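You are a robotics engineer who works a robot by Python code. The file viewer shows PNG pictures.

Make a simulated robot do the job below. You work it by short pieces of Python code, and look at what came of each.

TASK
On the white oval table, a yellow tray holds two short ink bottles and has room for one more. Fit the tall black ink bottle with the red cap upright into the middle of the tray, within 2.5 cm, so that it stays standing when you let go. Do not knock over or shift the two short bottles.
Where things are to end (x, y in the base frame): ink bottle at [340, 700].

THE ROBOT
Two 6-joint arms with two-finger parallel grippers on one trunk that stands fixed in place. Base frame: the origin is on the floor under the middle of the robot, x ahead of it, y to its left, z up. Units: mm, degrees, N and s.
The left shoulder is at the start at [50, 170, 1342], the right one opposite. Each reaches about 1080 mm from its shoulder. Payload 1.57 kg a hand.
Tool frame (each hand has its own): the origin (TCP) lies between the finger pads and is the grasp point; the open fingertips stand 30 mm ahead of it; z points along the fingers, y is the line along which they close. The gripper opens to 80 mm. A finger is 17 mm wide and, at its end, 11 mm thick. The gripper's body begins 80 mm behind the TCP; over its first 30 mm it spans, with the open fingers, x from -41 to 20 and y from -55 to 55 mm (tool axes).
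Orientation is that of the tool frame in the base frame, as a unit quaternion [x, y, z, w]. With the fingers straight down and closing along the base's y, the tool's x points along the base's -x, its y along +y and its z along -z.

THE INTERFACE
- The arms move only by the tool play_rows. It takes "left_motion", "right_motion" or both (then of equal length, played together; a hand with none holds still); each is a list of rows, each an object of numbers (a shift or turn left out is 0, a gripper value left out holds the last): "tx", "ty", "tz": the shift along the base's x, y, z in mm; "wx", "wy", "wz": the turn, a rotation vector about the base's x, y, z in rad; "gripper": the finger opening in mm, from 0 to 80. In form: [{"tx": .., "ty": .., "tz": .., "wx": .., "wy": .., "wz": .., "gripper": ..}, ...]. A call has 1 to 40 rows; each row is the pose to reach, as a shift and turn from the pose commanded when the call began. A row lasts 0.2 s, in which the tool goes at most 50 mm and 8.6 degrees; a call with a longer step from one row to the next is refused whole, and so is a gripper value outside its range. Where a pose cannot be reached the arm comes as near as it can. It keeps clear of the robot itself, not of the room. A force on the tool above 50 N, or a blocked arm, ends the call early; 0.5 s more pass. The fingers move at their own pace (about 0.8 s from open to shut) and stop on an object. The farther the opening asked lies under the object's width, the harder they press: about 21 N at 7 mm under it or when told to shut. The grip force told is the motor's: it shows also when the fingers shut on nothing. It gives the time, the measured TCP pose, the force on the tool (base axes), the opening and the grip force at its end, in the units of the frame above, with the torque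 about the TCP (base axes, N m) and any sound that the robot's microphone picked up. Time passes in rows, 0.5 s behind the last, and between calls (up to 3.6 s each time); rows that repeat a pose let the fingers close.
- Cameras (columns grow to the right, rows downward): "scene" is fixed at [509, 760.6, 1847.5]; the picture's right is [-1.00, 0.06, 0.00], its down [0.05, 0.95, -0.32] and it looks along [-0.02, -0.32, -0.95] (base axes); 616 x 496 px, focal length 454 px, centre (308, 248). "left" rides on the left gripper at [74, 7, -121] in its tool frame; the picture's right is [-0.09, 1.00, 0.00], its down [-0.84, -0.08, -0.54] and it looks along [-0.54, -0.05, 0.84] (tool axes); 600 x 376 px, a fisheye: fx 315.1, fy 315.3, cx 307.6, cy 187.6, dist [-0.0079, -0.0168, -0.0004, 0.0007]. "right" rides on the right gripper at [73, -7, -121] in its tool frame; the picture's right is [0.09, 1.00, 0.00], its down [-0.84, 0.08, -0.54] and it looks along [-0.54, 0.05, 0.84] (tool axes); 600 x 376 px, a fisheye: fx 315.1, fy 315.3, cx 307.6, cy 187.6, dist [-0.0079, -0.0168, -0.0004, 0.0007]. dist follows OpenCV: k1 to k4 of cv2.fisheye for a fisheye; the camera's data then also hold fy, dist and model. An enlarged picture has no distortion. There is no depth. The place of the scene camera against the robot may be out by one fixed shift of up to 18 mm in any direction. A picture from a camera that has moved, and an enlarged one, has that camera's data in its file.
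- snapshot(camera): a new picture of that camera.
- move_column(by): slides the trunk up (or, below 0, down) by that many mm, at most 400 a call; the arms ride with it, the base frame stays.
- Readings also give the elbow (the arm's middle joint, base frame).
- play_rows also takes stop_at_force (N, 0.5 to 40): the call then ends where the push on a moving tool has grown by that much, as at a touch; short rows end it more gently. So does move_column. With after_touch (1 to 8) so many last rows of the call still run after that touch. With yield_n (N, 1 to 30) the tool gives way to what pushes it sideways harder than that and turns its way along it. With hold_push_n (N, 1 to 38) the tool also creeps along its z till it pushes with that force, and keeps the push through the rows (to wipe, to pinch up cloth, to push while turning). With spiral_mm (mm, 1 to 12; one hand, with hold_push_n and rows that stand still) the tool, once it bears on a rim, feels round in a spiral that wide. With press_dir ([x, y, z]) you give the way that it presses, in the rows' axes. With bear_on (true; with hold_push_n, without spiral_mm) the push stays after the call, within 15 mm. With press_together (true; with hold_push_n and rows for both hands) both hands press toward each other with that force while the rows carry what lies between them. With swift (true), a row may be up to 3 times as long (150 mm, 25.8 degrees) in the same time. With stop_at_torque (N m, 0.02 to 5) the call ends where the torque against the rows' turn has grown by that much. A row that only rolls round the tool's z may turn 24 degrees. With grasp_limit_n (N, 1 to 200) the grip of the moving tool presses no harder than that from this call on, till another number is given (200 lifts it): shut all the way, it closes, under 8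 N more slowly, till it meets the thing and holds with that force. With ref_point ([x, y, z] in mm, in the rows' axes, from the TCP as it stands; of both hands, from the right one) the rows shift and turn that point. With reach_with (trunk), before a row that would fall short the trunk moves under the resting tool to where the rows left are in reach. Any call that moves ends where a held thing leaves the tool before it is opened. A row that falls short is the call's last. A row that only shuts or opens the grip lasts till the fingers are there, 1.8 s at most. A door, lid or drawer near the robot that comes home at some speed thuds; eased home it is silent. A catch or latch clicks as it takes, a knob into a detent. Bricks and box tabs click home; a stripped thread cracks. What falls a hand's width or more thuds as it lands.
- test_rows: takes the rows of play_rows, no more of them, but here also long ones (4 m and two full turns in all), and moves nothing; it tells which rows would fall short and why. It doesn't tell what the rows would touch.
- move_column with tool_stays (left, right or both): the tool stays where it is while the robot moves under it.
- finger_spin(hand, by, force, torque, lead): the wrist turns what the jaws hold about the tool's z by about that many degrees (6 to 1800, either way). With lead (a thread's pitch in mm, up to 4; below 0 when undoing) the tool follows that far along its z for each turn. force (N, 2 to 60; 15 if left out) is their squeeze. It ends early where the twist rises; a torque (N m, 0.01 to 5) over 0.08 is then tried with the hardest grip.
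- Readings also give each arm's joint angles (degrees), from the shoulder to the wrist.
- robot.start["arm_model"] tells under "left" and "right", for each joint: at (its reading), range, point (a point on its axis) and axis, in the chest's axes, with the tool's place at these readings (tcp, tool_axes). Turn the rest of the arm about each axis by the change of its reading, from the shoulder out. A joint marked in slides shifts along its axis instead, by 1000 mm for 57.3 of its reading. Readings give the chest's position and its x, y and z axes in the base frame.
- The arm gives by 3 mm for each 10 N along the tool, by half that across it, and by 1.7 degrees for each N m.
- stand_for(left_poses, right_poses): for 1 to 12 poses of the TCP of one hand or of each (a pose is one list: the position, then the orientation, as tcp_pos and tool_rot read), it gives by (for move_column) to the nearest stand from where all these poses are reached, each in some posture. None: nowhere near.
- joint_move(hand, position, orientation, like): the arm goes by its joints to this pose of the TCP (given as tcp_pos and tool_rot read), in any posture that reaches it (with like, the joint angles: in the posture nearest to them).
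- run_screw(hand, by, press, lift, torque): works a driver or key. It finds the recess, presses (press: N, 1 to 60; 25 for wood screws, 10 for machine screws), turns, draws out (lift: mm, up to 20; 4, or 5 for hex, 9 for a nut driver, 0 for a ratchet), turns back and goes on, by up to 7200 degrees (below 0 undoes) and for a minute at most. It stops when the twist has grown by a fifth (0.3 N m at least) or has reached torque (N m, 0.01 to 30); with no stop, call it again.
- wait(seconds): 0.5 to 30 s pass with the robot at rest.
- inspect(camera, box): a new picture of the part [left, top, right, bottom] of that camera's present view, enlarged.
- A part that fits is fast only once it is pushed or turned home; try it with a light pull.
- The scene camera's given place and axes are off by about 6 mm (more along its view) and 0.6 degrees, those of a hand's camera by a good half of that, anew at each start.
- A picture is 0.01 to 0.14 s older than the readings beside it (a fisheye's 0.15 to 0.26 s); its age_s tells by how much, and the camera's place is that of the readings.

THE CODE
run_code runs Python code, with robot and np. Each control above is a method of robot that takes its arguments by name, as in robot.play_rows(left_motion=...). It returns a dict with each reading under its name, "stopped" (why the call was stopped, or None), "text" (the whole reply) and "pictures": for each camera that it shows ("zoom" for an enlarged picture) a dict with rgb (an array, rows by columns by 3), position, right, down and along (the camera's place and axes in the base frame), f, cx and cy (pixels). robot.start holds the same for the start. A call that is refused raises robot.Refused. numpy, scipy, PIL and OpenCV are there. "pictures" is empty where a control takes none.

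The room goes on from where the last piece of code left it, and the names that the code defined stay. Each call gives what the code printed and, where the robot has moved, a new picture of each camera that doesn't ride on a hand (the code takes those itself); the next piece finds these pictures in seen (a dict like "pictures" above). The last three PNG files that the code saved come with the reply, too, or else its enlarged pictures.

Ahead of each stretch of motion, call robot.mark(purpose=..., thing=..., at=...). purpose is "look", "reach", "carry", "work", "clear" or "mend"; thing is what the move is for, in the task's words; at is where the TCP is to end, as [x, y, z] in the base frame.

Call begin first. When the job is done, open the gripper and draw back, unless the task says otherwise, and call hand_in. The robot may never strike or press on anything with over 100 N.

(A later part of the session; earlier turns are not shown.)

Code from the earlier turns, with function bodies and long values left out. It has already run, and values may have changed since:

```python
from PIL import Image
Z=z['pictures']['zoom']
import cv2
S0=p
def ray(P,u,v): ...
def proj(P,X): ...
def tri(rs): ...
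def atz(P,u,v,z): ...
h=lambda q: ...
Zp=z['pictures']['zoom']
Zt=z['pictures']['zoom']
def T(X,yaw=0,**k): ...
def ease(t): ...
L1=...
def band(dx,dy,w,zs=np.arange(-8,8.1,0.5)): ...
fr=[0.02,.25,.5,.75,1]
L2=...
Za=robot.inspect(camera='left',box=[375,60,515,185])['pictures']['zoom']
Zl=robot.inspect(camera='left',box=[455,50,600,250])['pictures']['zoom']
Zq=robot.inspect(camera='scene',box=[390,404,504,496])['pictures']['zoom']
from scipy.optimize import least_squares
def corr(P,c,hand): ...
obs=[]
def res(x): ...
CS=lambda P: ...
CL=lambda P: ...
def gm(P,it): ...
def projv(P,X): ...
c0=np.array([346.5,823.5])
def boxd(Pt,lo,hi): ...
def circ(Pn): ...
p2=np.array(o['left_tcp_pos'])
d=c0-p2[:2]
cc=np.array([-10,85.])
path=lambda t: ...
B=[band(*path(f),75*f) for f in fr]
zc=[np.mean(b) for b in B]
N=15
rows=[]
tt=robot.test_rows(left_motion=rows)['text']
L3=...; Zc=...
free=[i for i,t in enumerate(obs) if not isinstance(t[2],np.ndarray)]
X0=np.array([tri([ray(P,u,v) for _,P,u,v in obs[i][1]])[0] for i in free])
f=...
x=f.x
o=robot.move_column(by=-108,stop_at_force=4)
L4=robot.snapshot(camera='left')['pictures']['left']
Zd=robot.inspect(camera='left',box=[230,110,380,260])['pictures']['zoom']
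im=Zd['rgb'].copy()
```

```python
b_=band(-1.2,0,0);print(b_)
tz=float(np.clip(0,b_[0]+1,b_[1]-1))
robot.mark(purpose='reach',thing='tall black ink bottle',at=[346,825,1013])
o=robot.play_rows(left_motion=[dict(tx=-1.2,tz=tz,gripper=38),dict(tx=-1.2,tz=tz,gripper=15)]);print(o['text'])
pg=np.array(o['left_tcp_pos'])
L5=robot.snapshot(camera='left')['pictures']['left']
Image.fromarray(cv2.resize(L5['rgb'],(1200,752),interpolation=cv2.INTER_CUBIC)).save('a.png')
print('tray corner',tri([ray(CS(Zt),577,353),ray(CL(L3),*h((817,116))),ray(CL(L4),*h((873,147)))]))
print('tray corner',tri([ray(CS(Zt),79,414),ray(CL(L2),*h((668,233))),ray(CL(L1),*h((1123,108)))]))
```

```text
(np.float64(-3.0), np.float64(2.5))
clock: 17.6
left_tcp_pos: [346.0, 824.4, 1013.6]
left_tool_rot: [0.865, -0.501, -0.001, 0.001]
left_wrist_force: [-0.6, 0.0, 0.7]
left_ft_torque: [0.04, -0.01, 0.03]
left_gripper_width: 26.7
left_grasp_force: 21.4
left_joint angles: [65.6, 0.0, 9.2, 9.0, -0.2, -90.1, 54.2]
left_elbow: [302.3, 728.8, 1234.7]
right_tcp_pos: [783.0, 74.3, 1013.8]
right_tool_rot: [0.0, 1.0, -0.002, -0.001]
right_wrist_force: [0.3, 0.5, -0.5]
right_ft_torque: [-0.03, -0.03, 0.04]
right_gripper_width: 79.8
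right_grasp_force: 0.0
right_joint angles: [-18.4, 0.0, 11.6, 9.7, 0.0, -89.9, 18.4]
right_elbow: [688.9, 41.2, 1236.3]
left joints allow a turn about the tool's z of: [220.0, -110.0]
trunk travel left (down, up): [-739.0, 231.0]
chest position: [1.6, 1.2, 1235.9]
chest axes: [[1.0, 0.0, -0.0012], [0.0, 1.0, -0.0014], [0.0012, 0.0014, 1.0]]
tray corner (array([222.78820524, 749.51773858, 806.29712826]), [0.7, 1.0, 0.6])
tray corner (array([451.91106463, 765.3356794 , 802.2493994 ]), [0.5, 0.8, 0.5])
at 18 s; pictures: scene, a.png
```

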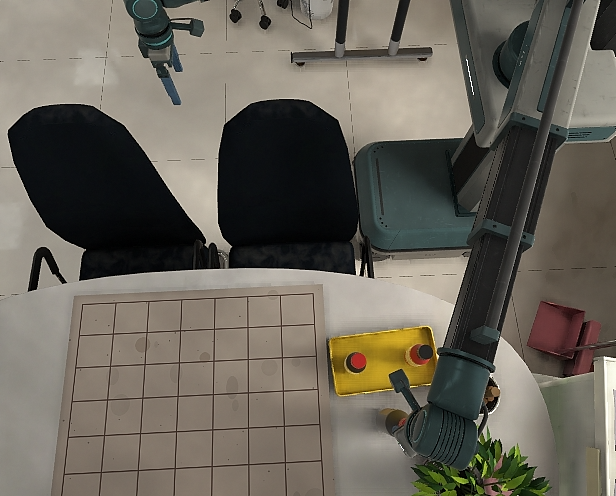

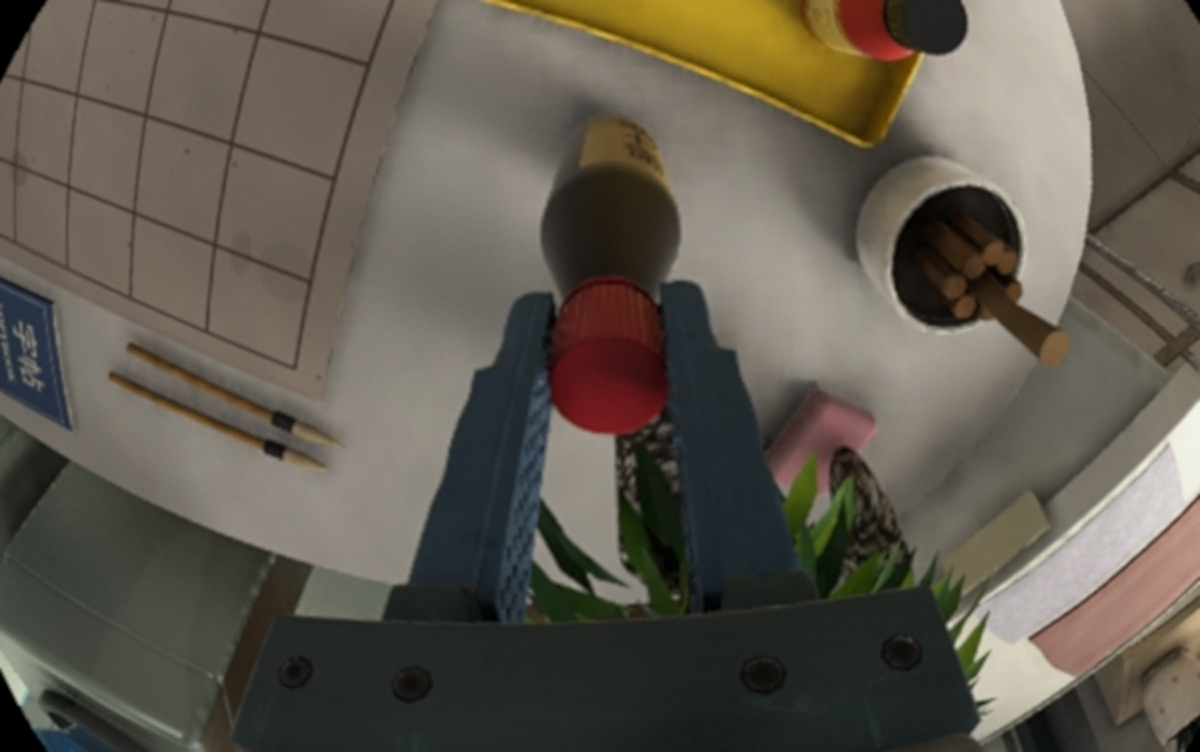

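```python
robot.mark(purpose='carry',thing='tall black ink bottle',at=[346,824,1063])
o=robot.move_column(by=50);print(o['text'])
L6=robot.snapshot(camera='left')['pictures']['left']
Image.fromarray(cv2.resize(L6['rgb'],(1200,752),interpolation=cv2.INTER_CUBIC)).save('a.png')
p3=np.array(o['left_tcp_pos']);d=np.array([340,699])-p3[:2]
B=[band(*(d*f),0) for f in fr];print(B)
```

```text
clock: 18.8
left_tcp_pos: [345.0, 824.5, 1062.5]
left_tool_rot: [0.865, -0.501, -0.001, 0.001]
left_wrist_force: [0.2, -0.6, -1.6]
left_ft_torque: [0.01, 0.01, -0.02]
left_gripper_width: 26.6
left_grasp_force: 20.2
left_joint angles: [65.6, 0.0, 9.1, 9.0, -0.2, -90.1, 54.2]
left_elbow: [302.4, 731.0, 1285.4]
right_tcp_pos: [784.7, 76.7, 1062.6]
right_tool_rot: [0.0, 1.0, -0.002, -0.001]
right_wrist_force: [-0.1, -0.9, 0.1]
right_ft_torque: [0.01, -0.02, 0.0]
right_gripper_width: 79.8
right_grasp_force: 0.1
right_joint angles: [-18.4, 0.0, 11.6, 9.7, 0.0, -89.9, 18.4]
right_elbow: [689.0, 41.9, 1284.5]
trunk travel left (down, up): [-789.0, 181.0]
chest position: [1.0, 1.8, 1283.4]
chest axes: [[1.0, 0.0, -0.0012], [0.0, 1.0, -0.0016], [0.0012, 0.0016, 1.0]]
[(np.float64(-2.5), np.float64(2.5)), (np.float64(-2.5), np.float64(2.0)), (np.float64(-3.0), np.float64(1.5)), (np.float64(-3.0), np.float64(1.5)), (np.float64(-2.0), np.float64(2.5))]
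at 19 s; pictures: scene, a.png
```

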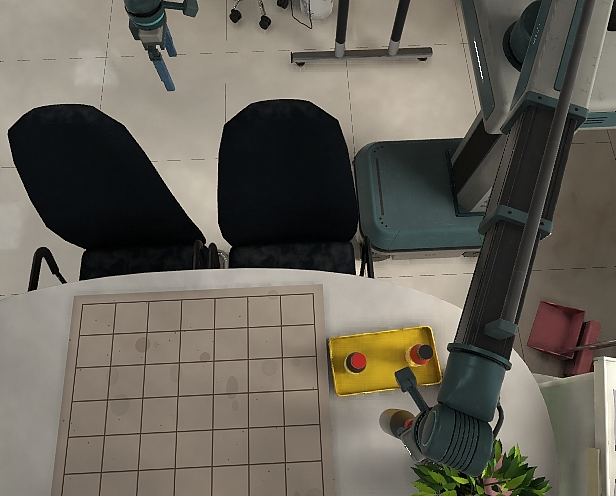

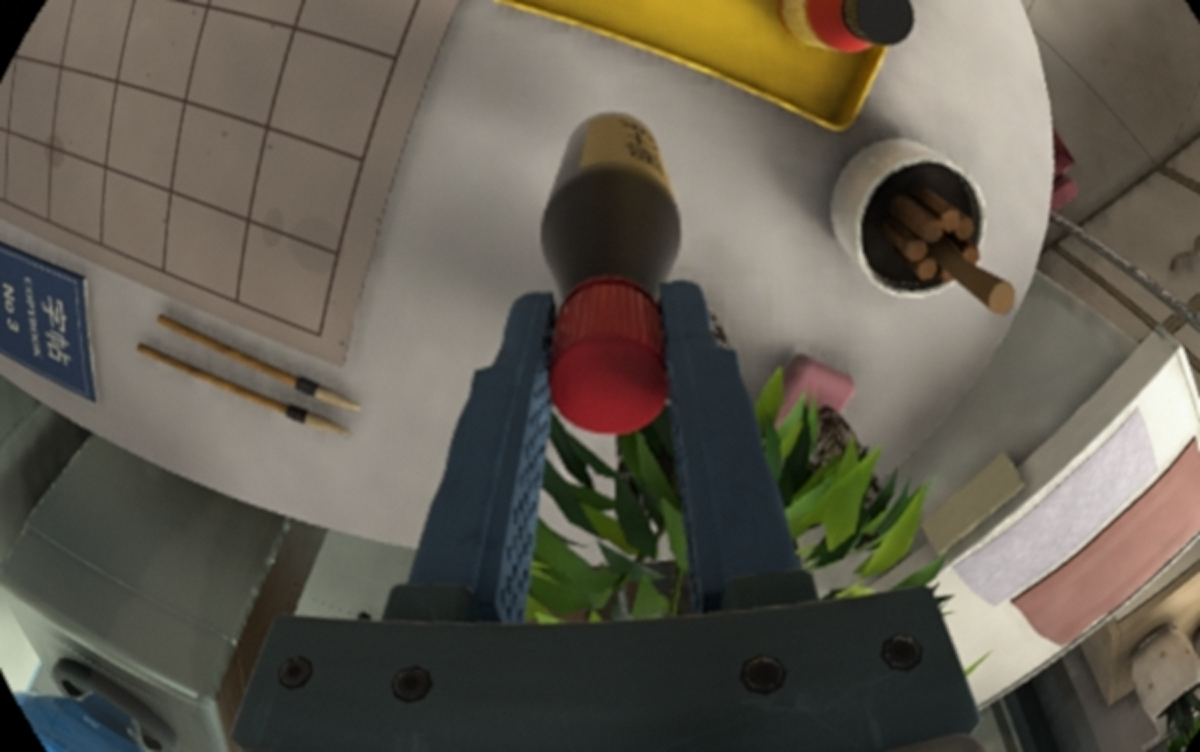

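```python
zc=[np.mean(b) for b in B]
N=12;rows=[]
for i in range(1,N+1):
    t=ease(i/N)
    rows.append(dict(tx=d[0]*t,ty=d[1]*t,tz=float(np.interp(t,fr,zc))))
tt=robot.test_rows(left_motion=rows)['text'];print(tt)
if 'every row' in tt:
    robot.mark(purpose='carry',thing='tall black ink bottle',at=[340,699,1062])
    o=robot.play_rows(left_motion=rows);print(o['text'])
    L7=robot.snapshot(camera='left')['pictures']['left']
    Image.fromarray(cv2.resize(L7['rgb'],(1200,752),interpolation=cv2.INTER_CUBIC)).save('a.png')
```

```text
every row is in reach
clock: 21.7
left_tcp_pos: [341.6, 698.4, 1063.6]
left_tool_rot: [0.865, -0.501, -0.002, 0.002]
left_wrist_force: [0.6, 0.1, -2.0]
left_ft_torque: [0.01, -0.01, -0.01]
left_gripper_width: 26.6
left_grasp_force: 21.3
left_joint angles: [61.1, 0.0, 5.9, 5.7, -0.2, -90.1, 58.8]
left_elbow: [291.5, 610.8, 1284.6]
right_tcp_pos: [784.6, 76.7, 1062.6]
right_tool_rot: [0.0, 1.0, -0.002, -0.001]
right_wrist_force: [0.1, -0.3, -0.4]
right_ft_torque: [0.0, -0.01, 0.03]
right_gripper_width: 79.8
right_grasp_force: 0.0
right_joint angles: [-18.4, 0.0, 11.6, 9.7, 0.0, -89.9, 18.4]
right_elbow: [689.0, 43.6, 1284.8]
left joints allow a turn about the tool's z of: [230.0, -110.0]
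trunk travel left (down, up): [-789.0, 181.0]
chest position: [1.0, 1.5, 1283.3]
chest axes: [[1.0, 0.0, -0.0012], [0.0, 1.0, -0.0014], [0.0012, 0.0014, 1.0]]
at 22 s; pictures: scene, a.png
```

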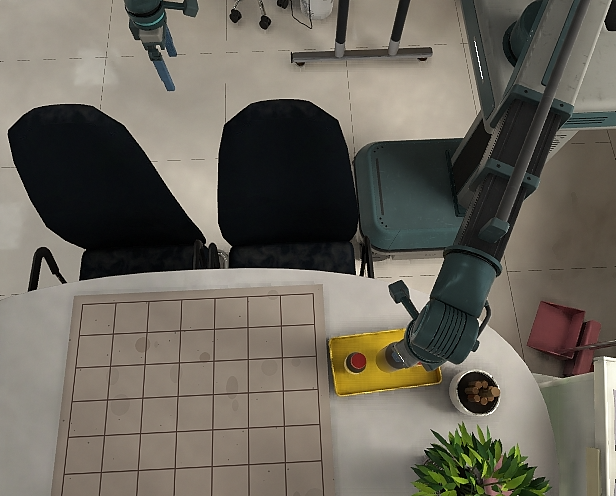

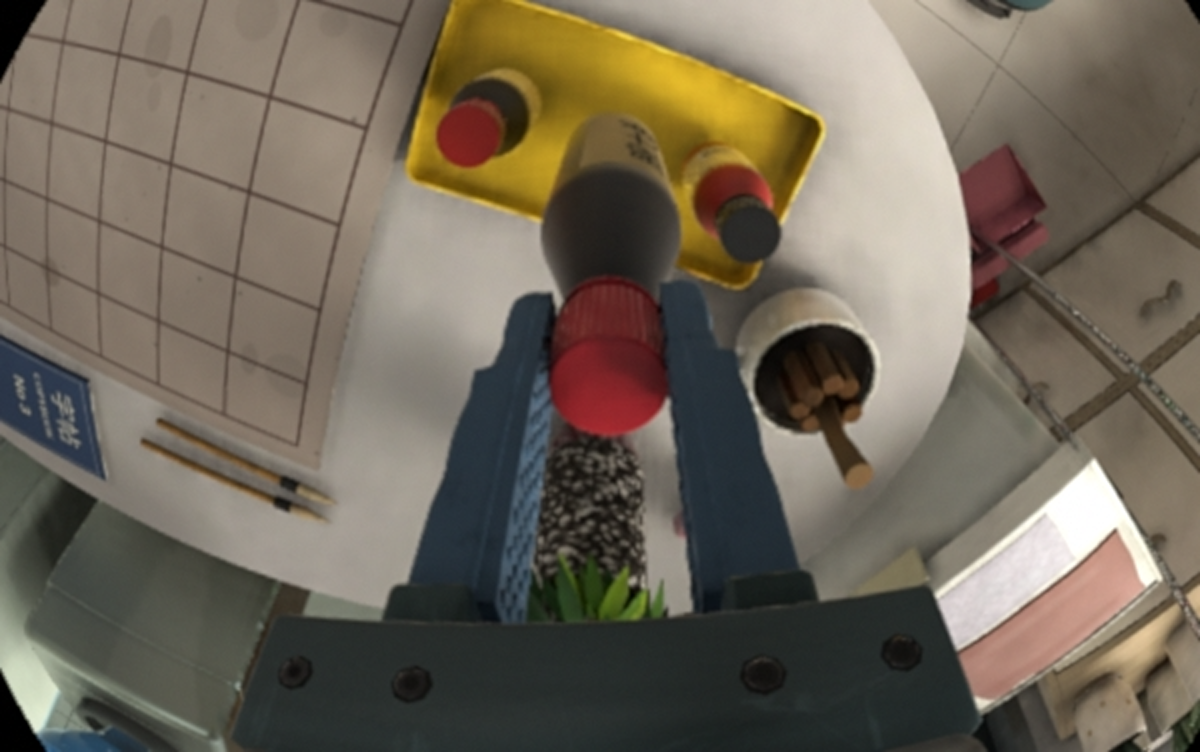

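```python
robot.mark(purpose='carry',thing='tall black ink bottle',at=[341,699,1016])
o=robot.move_column(by=-50,stop_at_force=2.5);print(o['text'])
L8=robot.snapshot(camera='left')['pictures']['left']
Image.fromarray(cv2.resize(L8['rgb'],(1200,752),interpolation=cv2.INTER_CUBIC)).save('a.png')
Image.fromarray(robot.inspect(camera='scene',box=[322,310,448,412])['pictures']['zoom']['rgb']).save('b.png')
```

```text
clock: 25.2
left_tcp_pos: [341.1, 699.5, 1016.6]
left_tool_rot: [0.865, -0.501, -0.002, 0.002]
left_wrist_force: [-0.5, -0.5, -1.9]
left_ft_torque: [-0.04, 0.02, -0.01]
left_gripper_width: 26.6
left_grasp_force: 20.7
left_joint angles: [61.1, 0.0, 5.9, 5.7, -0.2, -90.2, 58.7]
left_elbow: [293.7, 608.1, 1241.0]
right_tcp_pos: [784.0, 75.4, 1017.1]
right_tool_rot: [0.0, 1.0, -0.002, -0.001]
right_wrist_force: [0.3, 0.0, 0.0]
right_ft_torque: [-0.02, 0.01, -0.03]
right_gripper_width: 79.8
right_grasp_force: 0.0
right_joint angles: [-18.4, 0.0, 11.6, 9.7, 0.0, -90.0, 18.4]
right_elbow: [685.8, 40.6, 1237.8]
trunk travel left (down, up): [-744.0, 226.0]
chest position: [1.8, 1.5, 1238.7]
chest axes: [[1.0, 0.0, -0.0012], [0.0, 1.0, -0.0013], [0.0012, 0.0013, 1.0]]
stopped: the force on the tool changed by as much as was asked; the commanded pose is now the measured one
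at 25 s; pictures: scene, a.png, b.png
```

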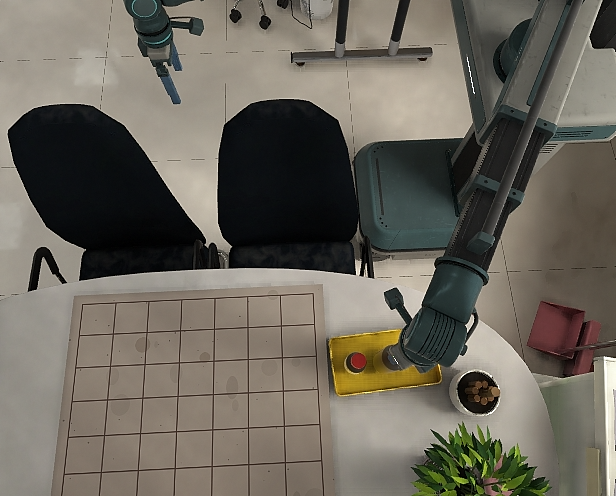

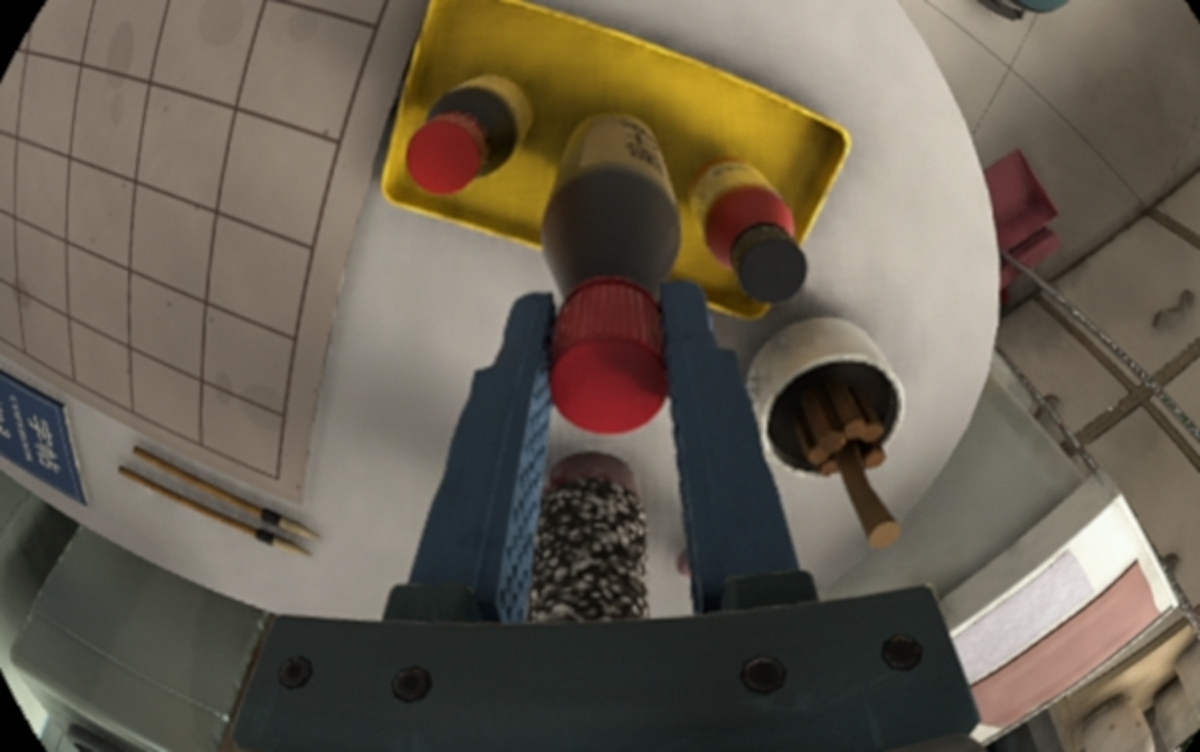

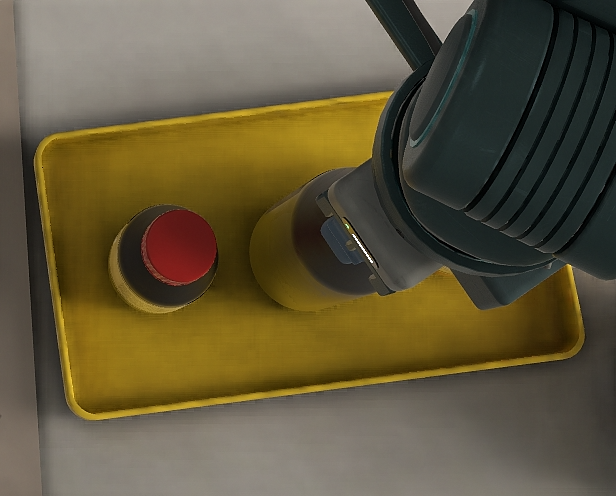

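```python
rows=[dict(gripper=31),dict(gripper=60)]
tt=robot.test_rows(left_motion=rows)['text'];print(tt)
if 'every row' in tt:
    robot.mark(purpose='clear',thing='tall black ink bottle',at=[341,699.5,1016.6])
    o=robot.play_rows(left_motion=rows);print(o['text'])
    L9=robot.snapshot(camera='left')['pictures']['left']
    Image.fromarray(cv2.resize(L9['rgb'],(1200,752),interpolation=cv2.INTER_CUBIC)).save('a.png')
```

```text
every row is in reach
clock: 26.7
left_tcp_pos: [341.1, 699.8, 1016.2]
left_tool_rot: [0.865, -0.501, -0.002, 0.004]
left_wrist_force: [0.3, 0.5, 0.6]
left_mean force: [0.01, -0.27, -0.69]
left_ft_torque: [0.02, -0.01, 0.01]
left_gripper_width: 59.5
left_grasp_force: 0.0
left_joint angles: [61.1, 0.0, 5.9, 5.7, -0.2, -90.3, 58.7]
left_elbow: [293.2, 609.9, 1240.9]
right_tcp_pos: [784.1, 75.4, 1016.6]
right_tool_rot: [0.0, 1.0, -0.002, -0.001]
right_wrist_force: [0.7, 0.0, 0.0]
right_mean force: [0.03, 0.23, 0.17]
right_ft_torque: [0.02, 0.0, 0.0]
right_gripper_width: 79.8
right_grasp_force: 0.1
right_joint angles: [-18.4, 0.0, 11.6, 9.7, 0.0, -90.0, 18.4]
right_elbow: [684.5, 44.5, 1241.4]
left joints allow a turn about the tool's z of: [230.0, -110.0]
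trunk travel left (down, up): [-744.0, 226.0]
chest position: [1.7, 1.3, 1238.2]
chest axes: [[1.0, 0.0, -0.0012], [0.0, 1.0, -0.0012], [0.0012, 0.0012, 1.0]]
at 27 s; pictures: scene, a.png
```

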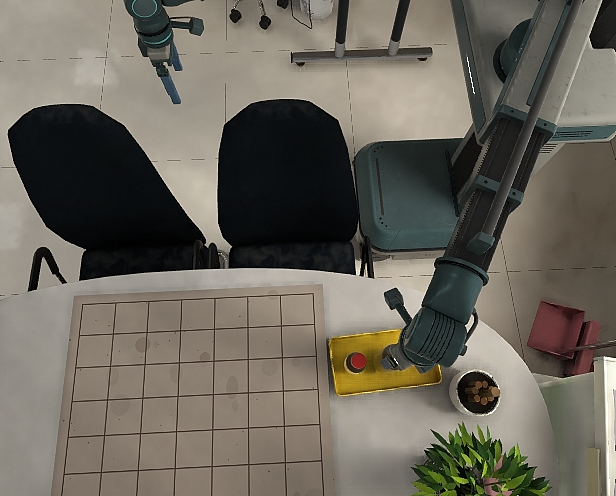

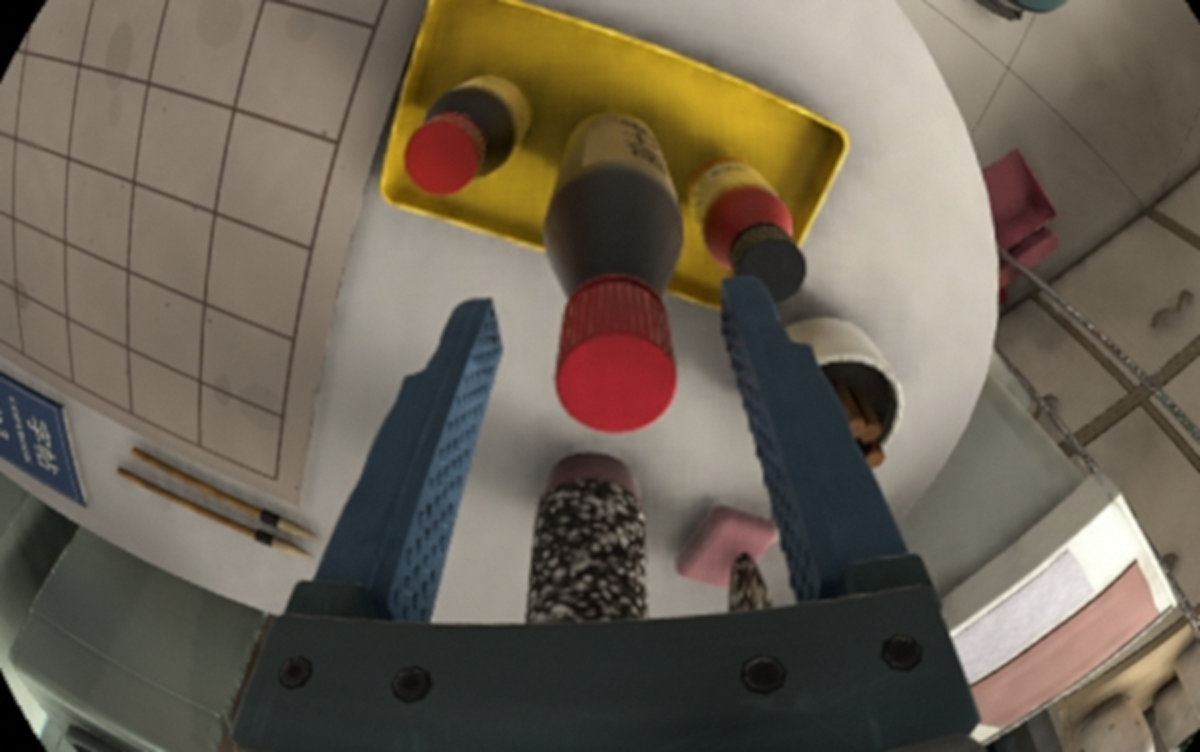

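```python
robot.mark(purpose='clear',thing='tall black ink bottle',at=[341,700,1166])
o=robot.move_column(by=150);print(o['text'])
L10=robot.snapshot(camera='left')['pictures']['left']
Image.fromarray(cv2.resize(L10['rgb'],(1200,752),interpolation=cv2.INTER_CUBIC)).save('a.png')
Ze=robot.inspect(camera='scene',box=[310,300,520,470])['pictures']['zoom']
Image.fromarray(np.hstack([Z['rgb'],Ze['rgb']])).save('b.png')
print('expected px (2x):',[(proj(CL(L10),X)*2+.5).round() for X in ([410.3,699.8,904.9],[269,690.9,898.9],[340,700,1019.3])])
```

```text
clock: 29.0
left_tcp_pos: [341.7, 699.1, 1167.7]
left_tool_rot: [0.865, -0.501, -0.002, 0.004]
left_wrist_force: [0.8, 0.4, -0.8]
left_ft_torque: [0.02, -0.03, 0.01]
left_gripper_width: 59.5
left_grasp_force: 0.0
left_joint angles: [61.1, 0.0, 5.9, 5.7, -0.2, -90.3, 58.7]
left_elbow: [293.2, 610.9, 1392.1]
right_tcp_pos: [784.1, 75.2, 1167.1]
right_tool_rot: [0.0, 1.0, -0.002, -0.001]
right_wrist_force: [-0.3, 0.6, 0.4]
right_ft_torque: [-0.01, 0.02, -0.01]
right_gripper_width: 79.8
right_grasp_force: 0.1
right_joint angles: [-18.4, 0.0, 11.6, 9.7, -0.1, -90.0, 18.4]
right_elbow: [687.5, 42.8, 1386.7]
trunk travel left (down, up): [-894.0, 76.0]
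chest position: [1.7, 1.7, 1386.6]
chest axes: [[1.0, 0.0, -0.0013], [0.0, 1.0, -0.0012], [0.0013, 0.0012, 1.0]]
expected px (2x): [array([506., 102.]), array([719., 177.]), array([613., 196.])]
at 29 s; pictures: scene, a.png, b.png
```

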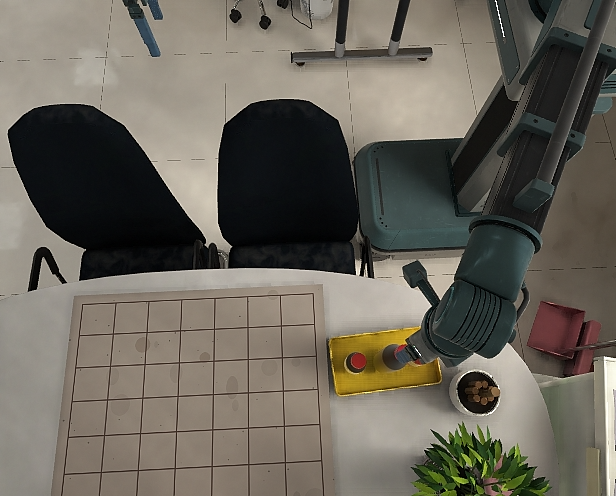

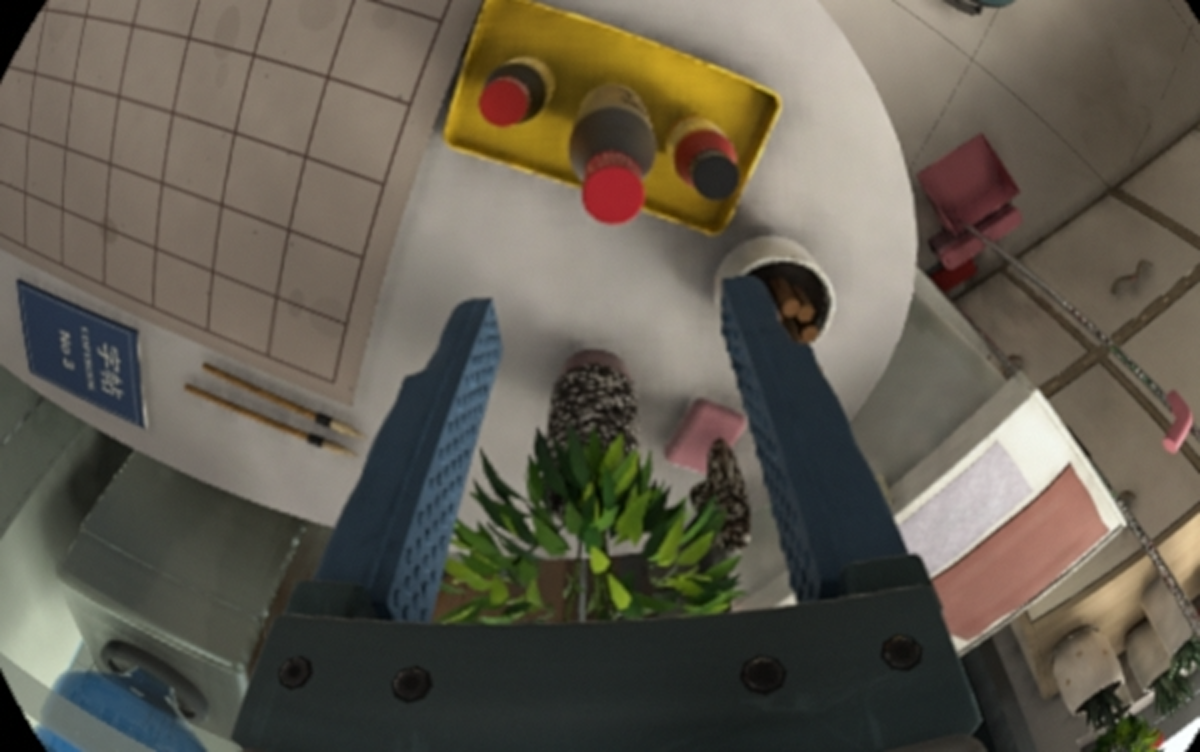

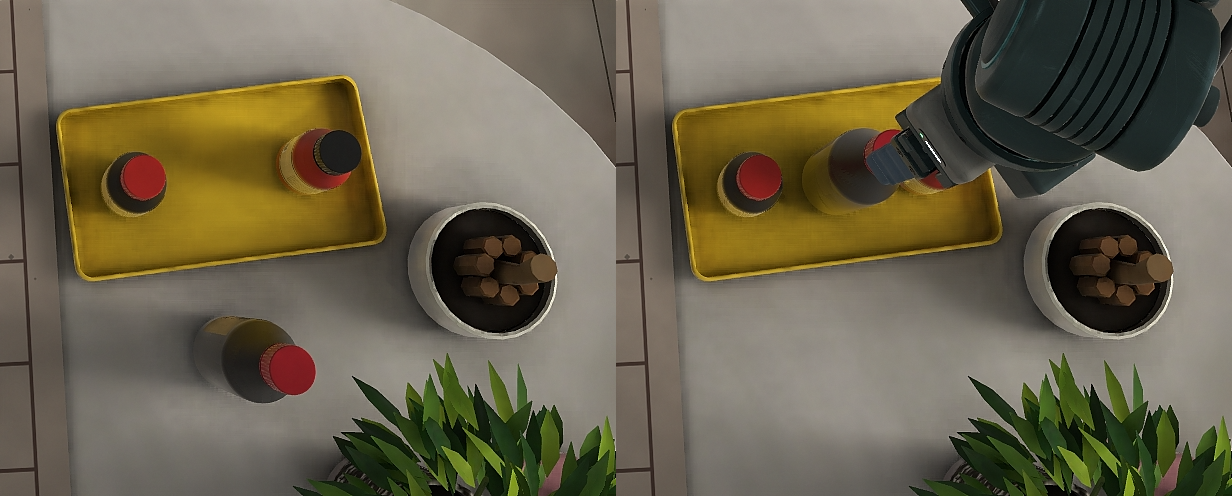

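Request:
hand_in()

```text
Handed in.
```

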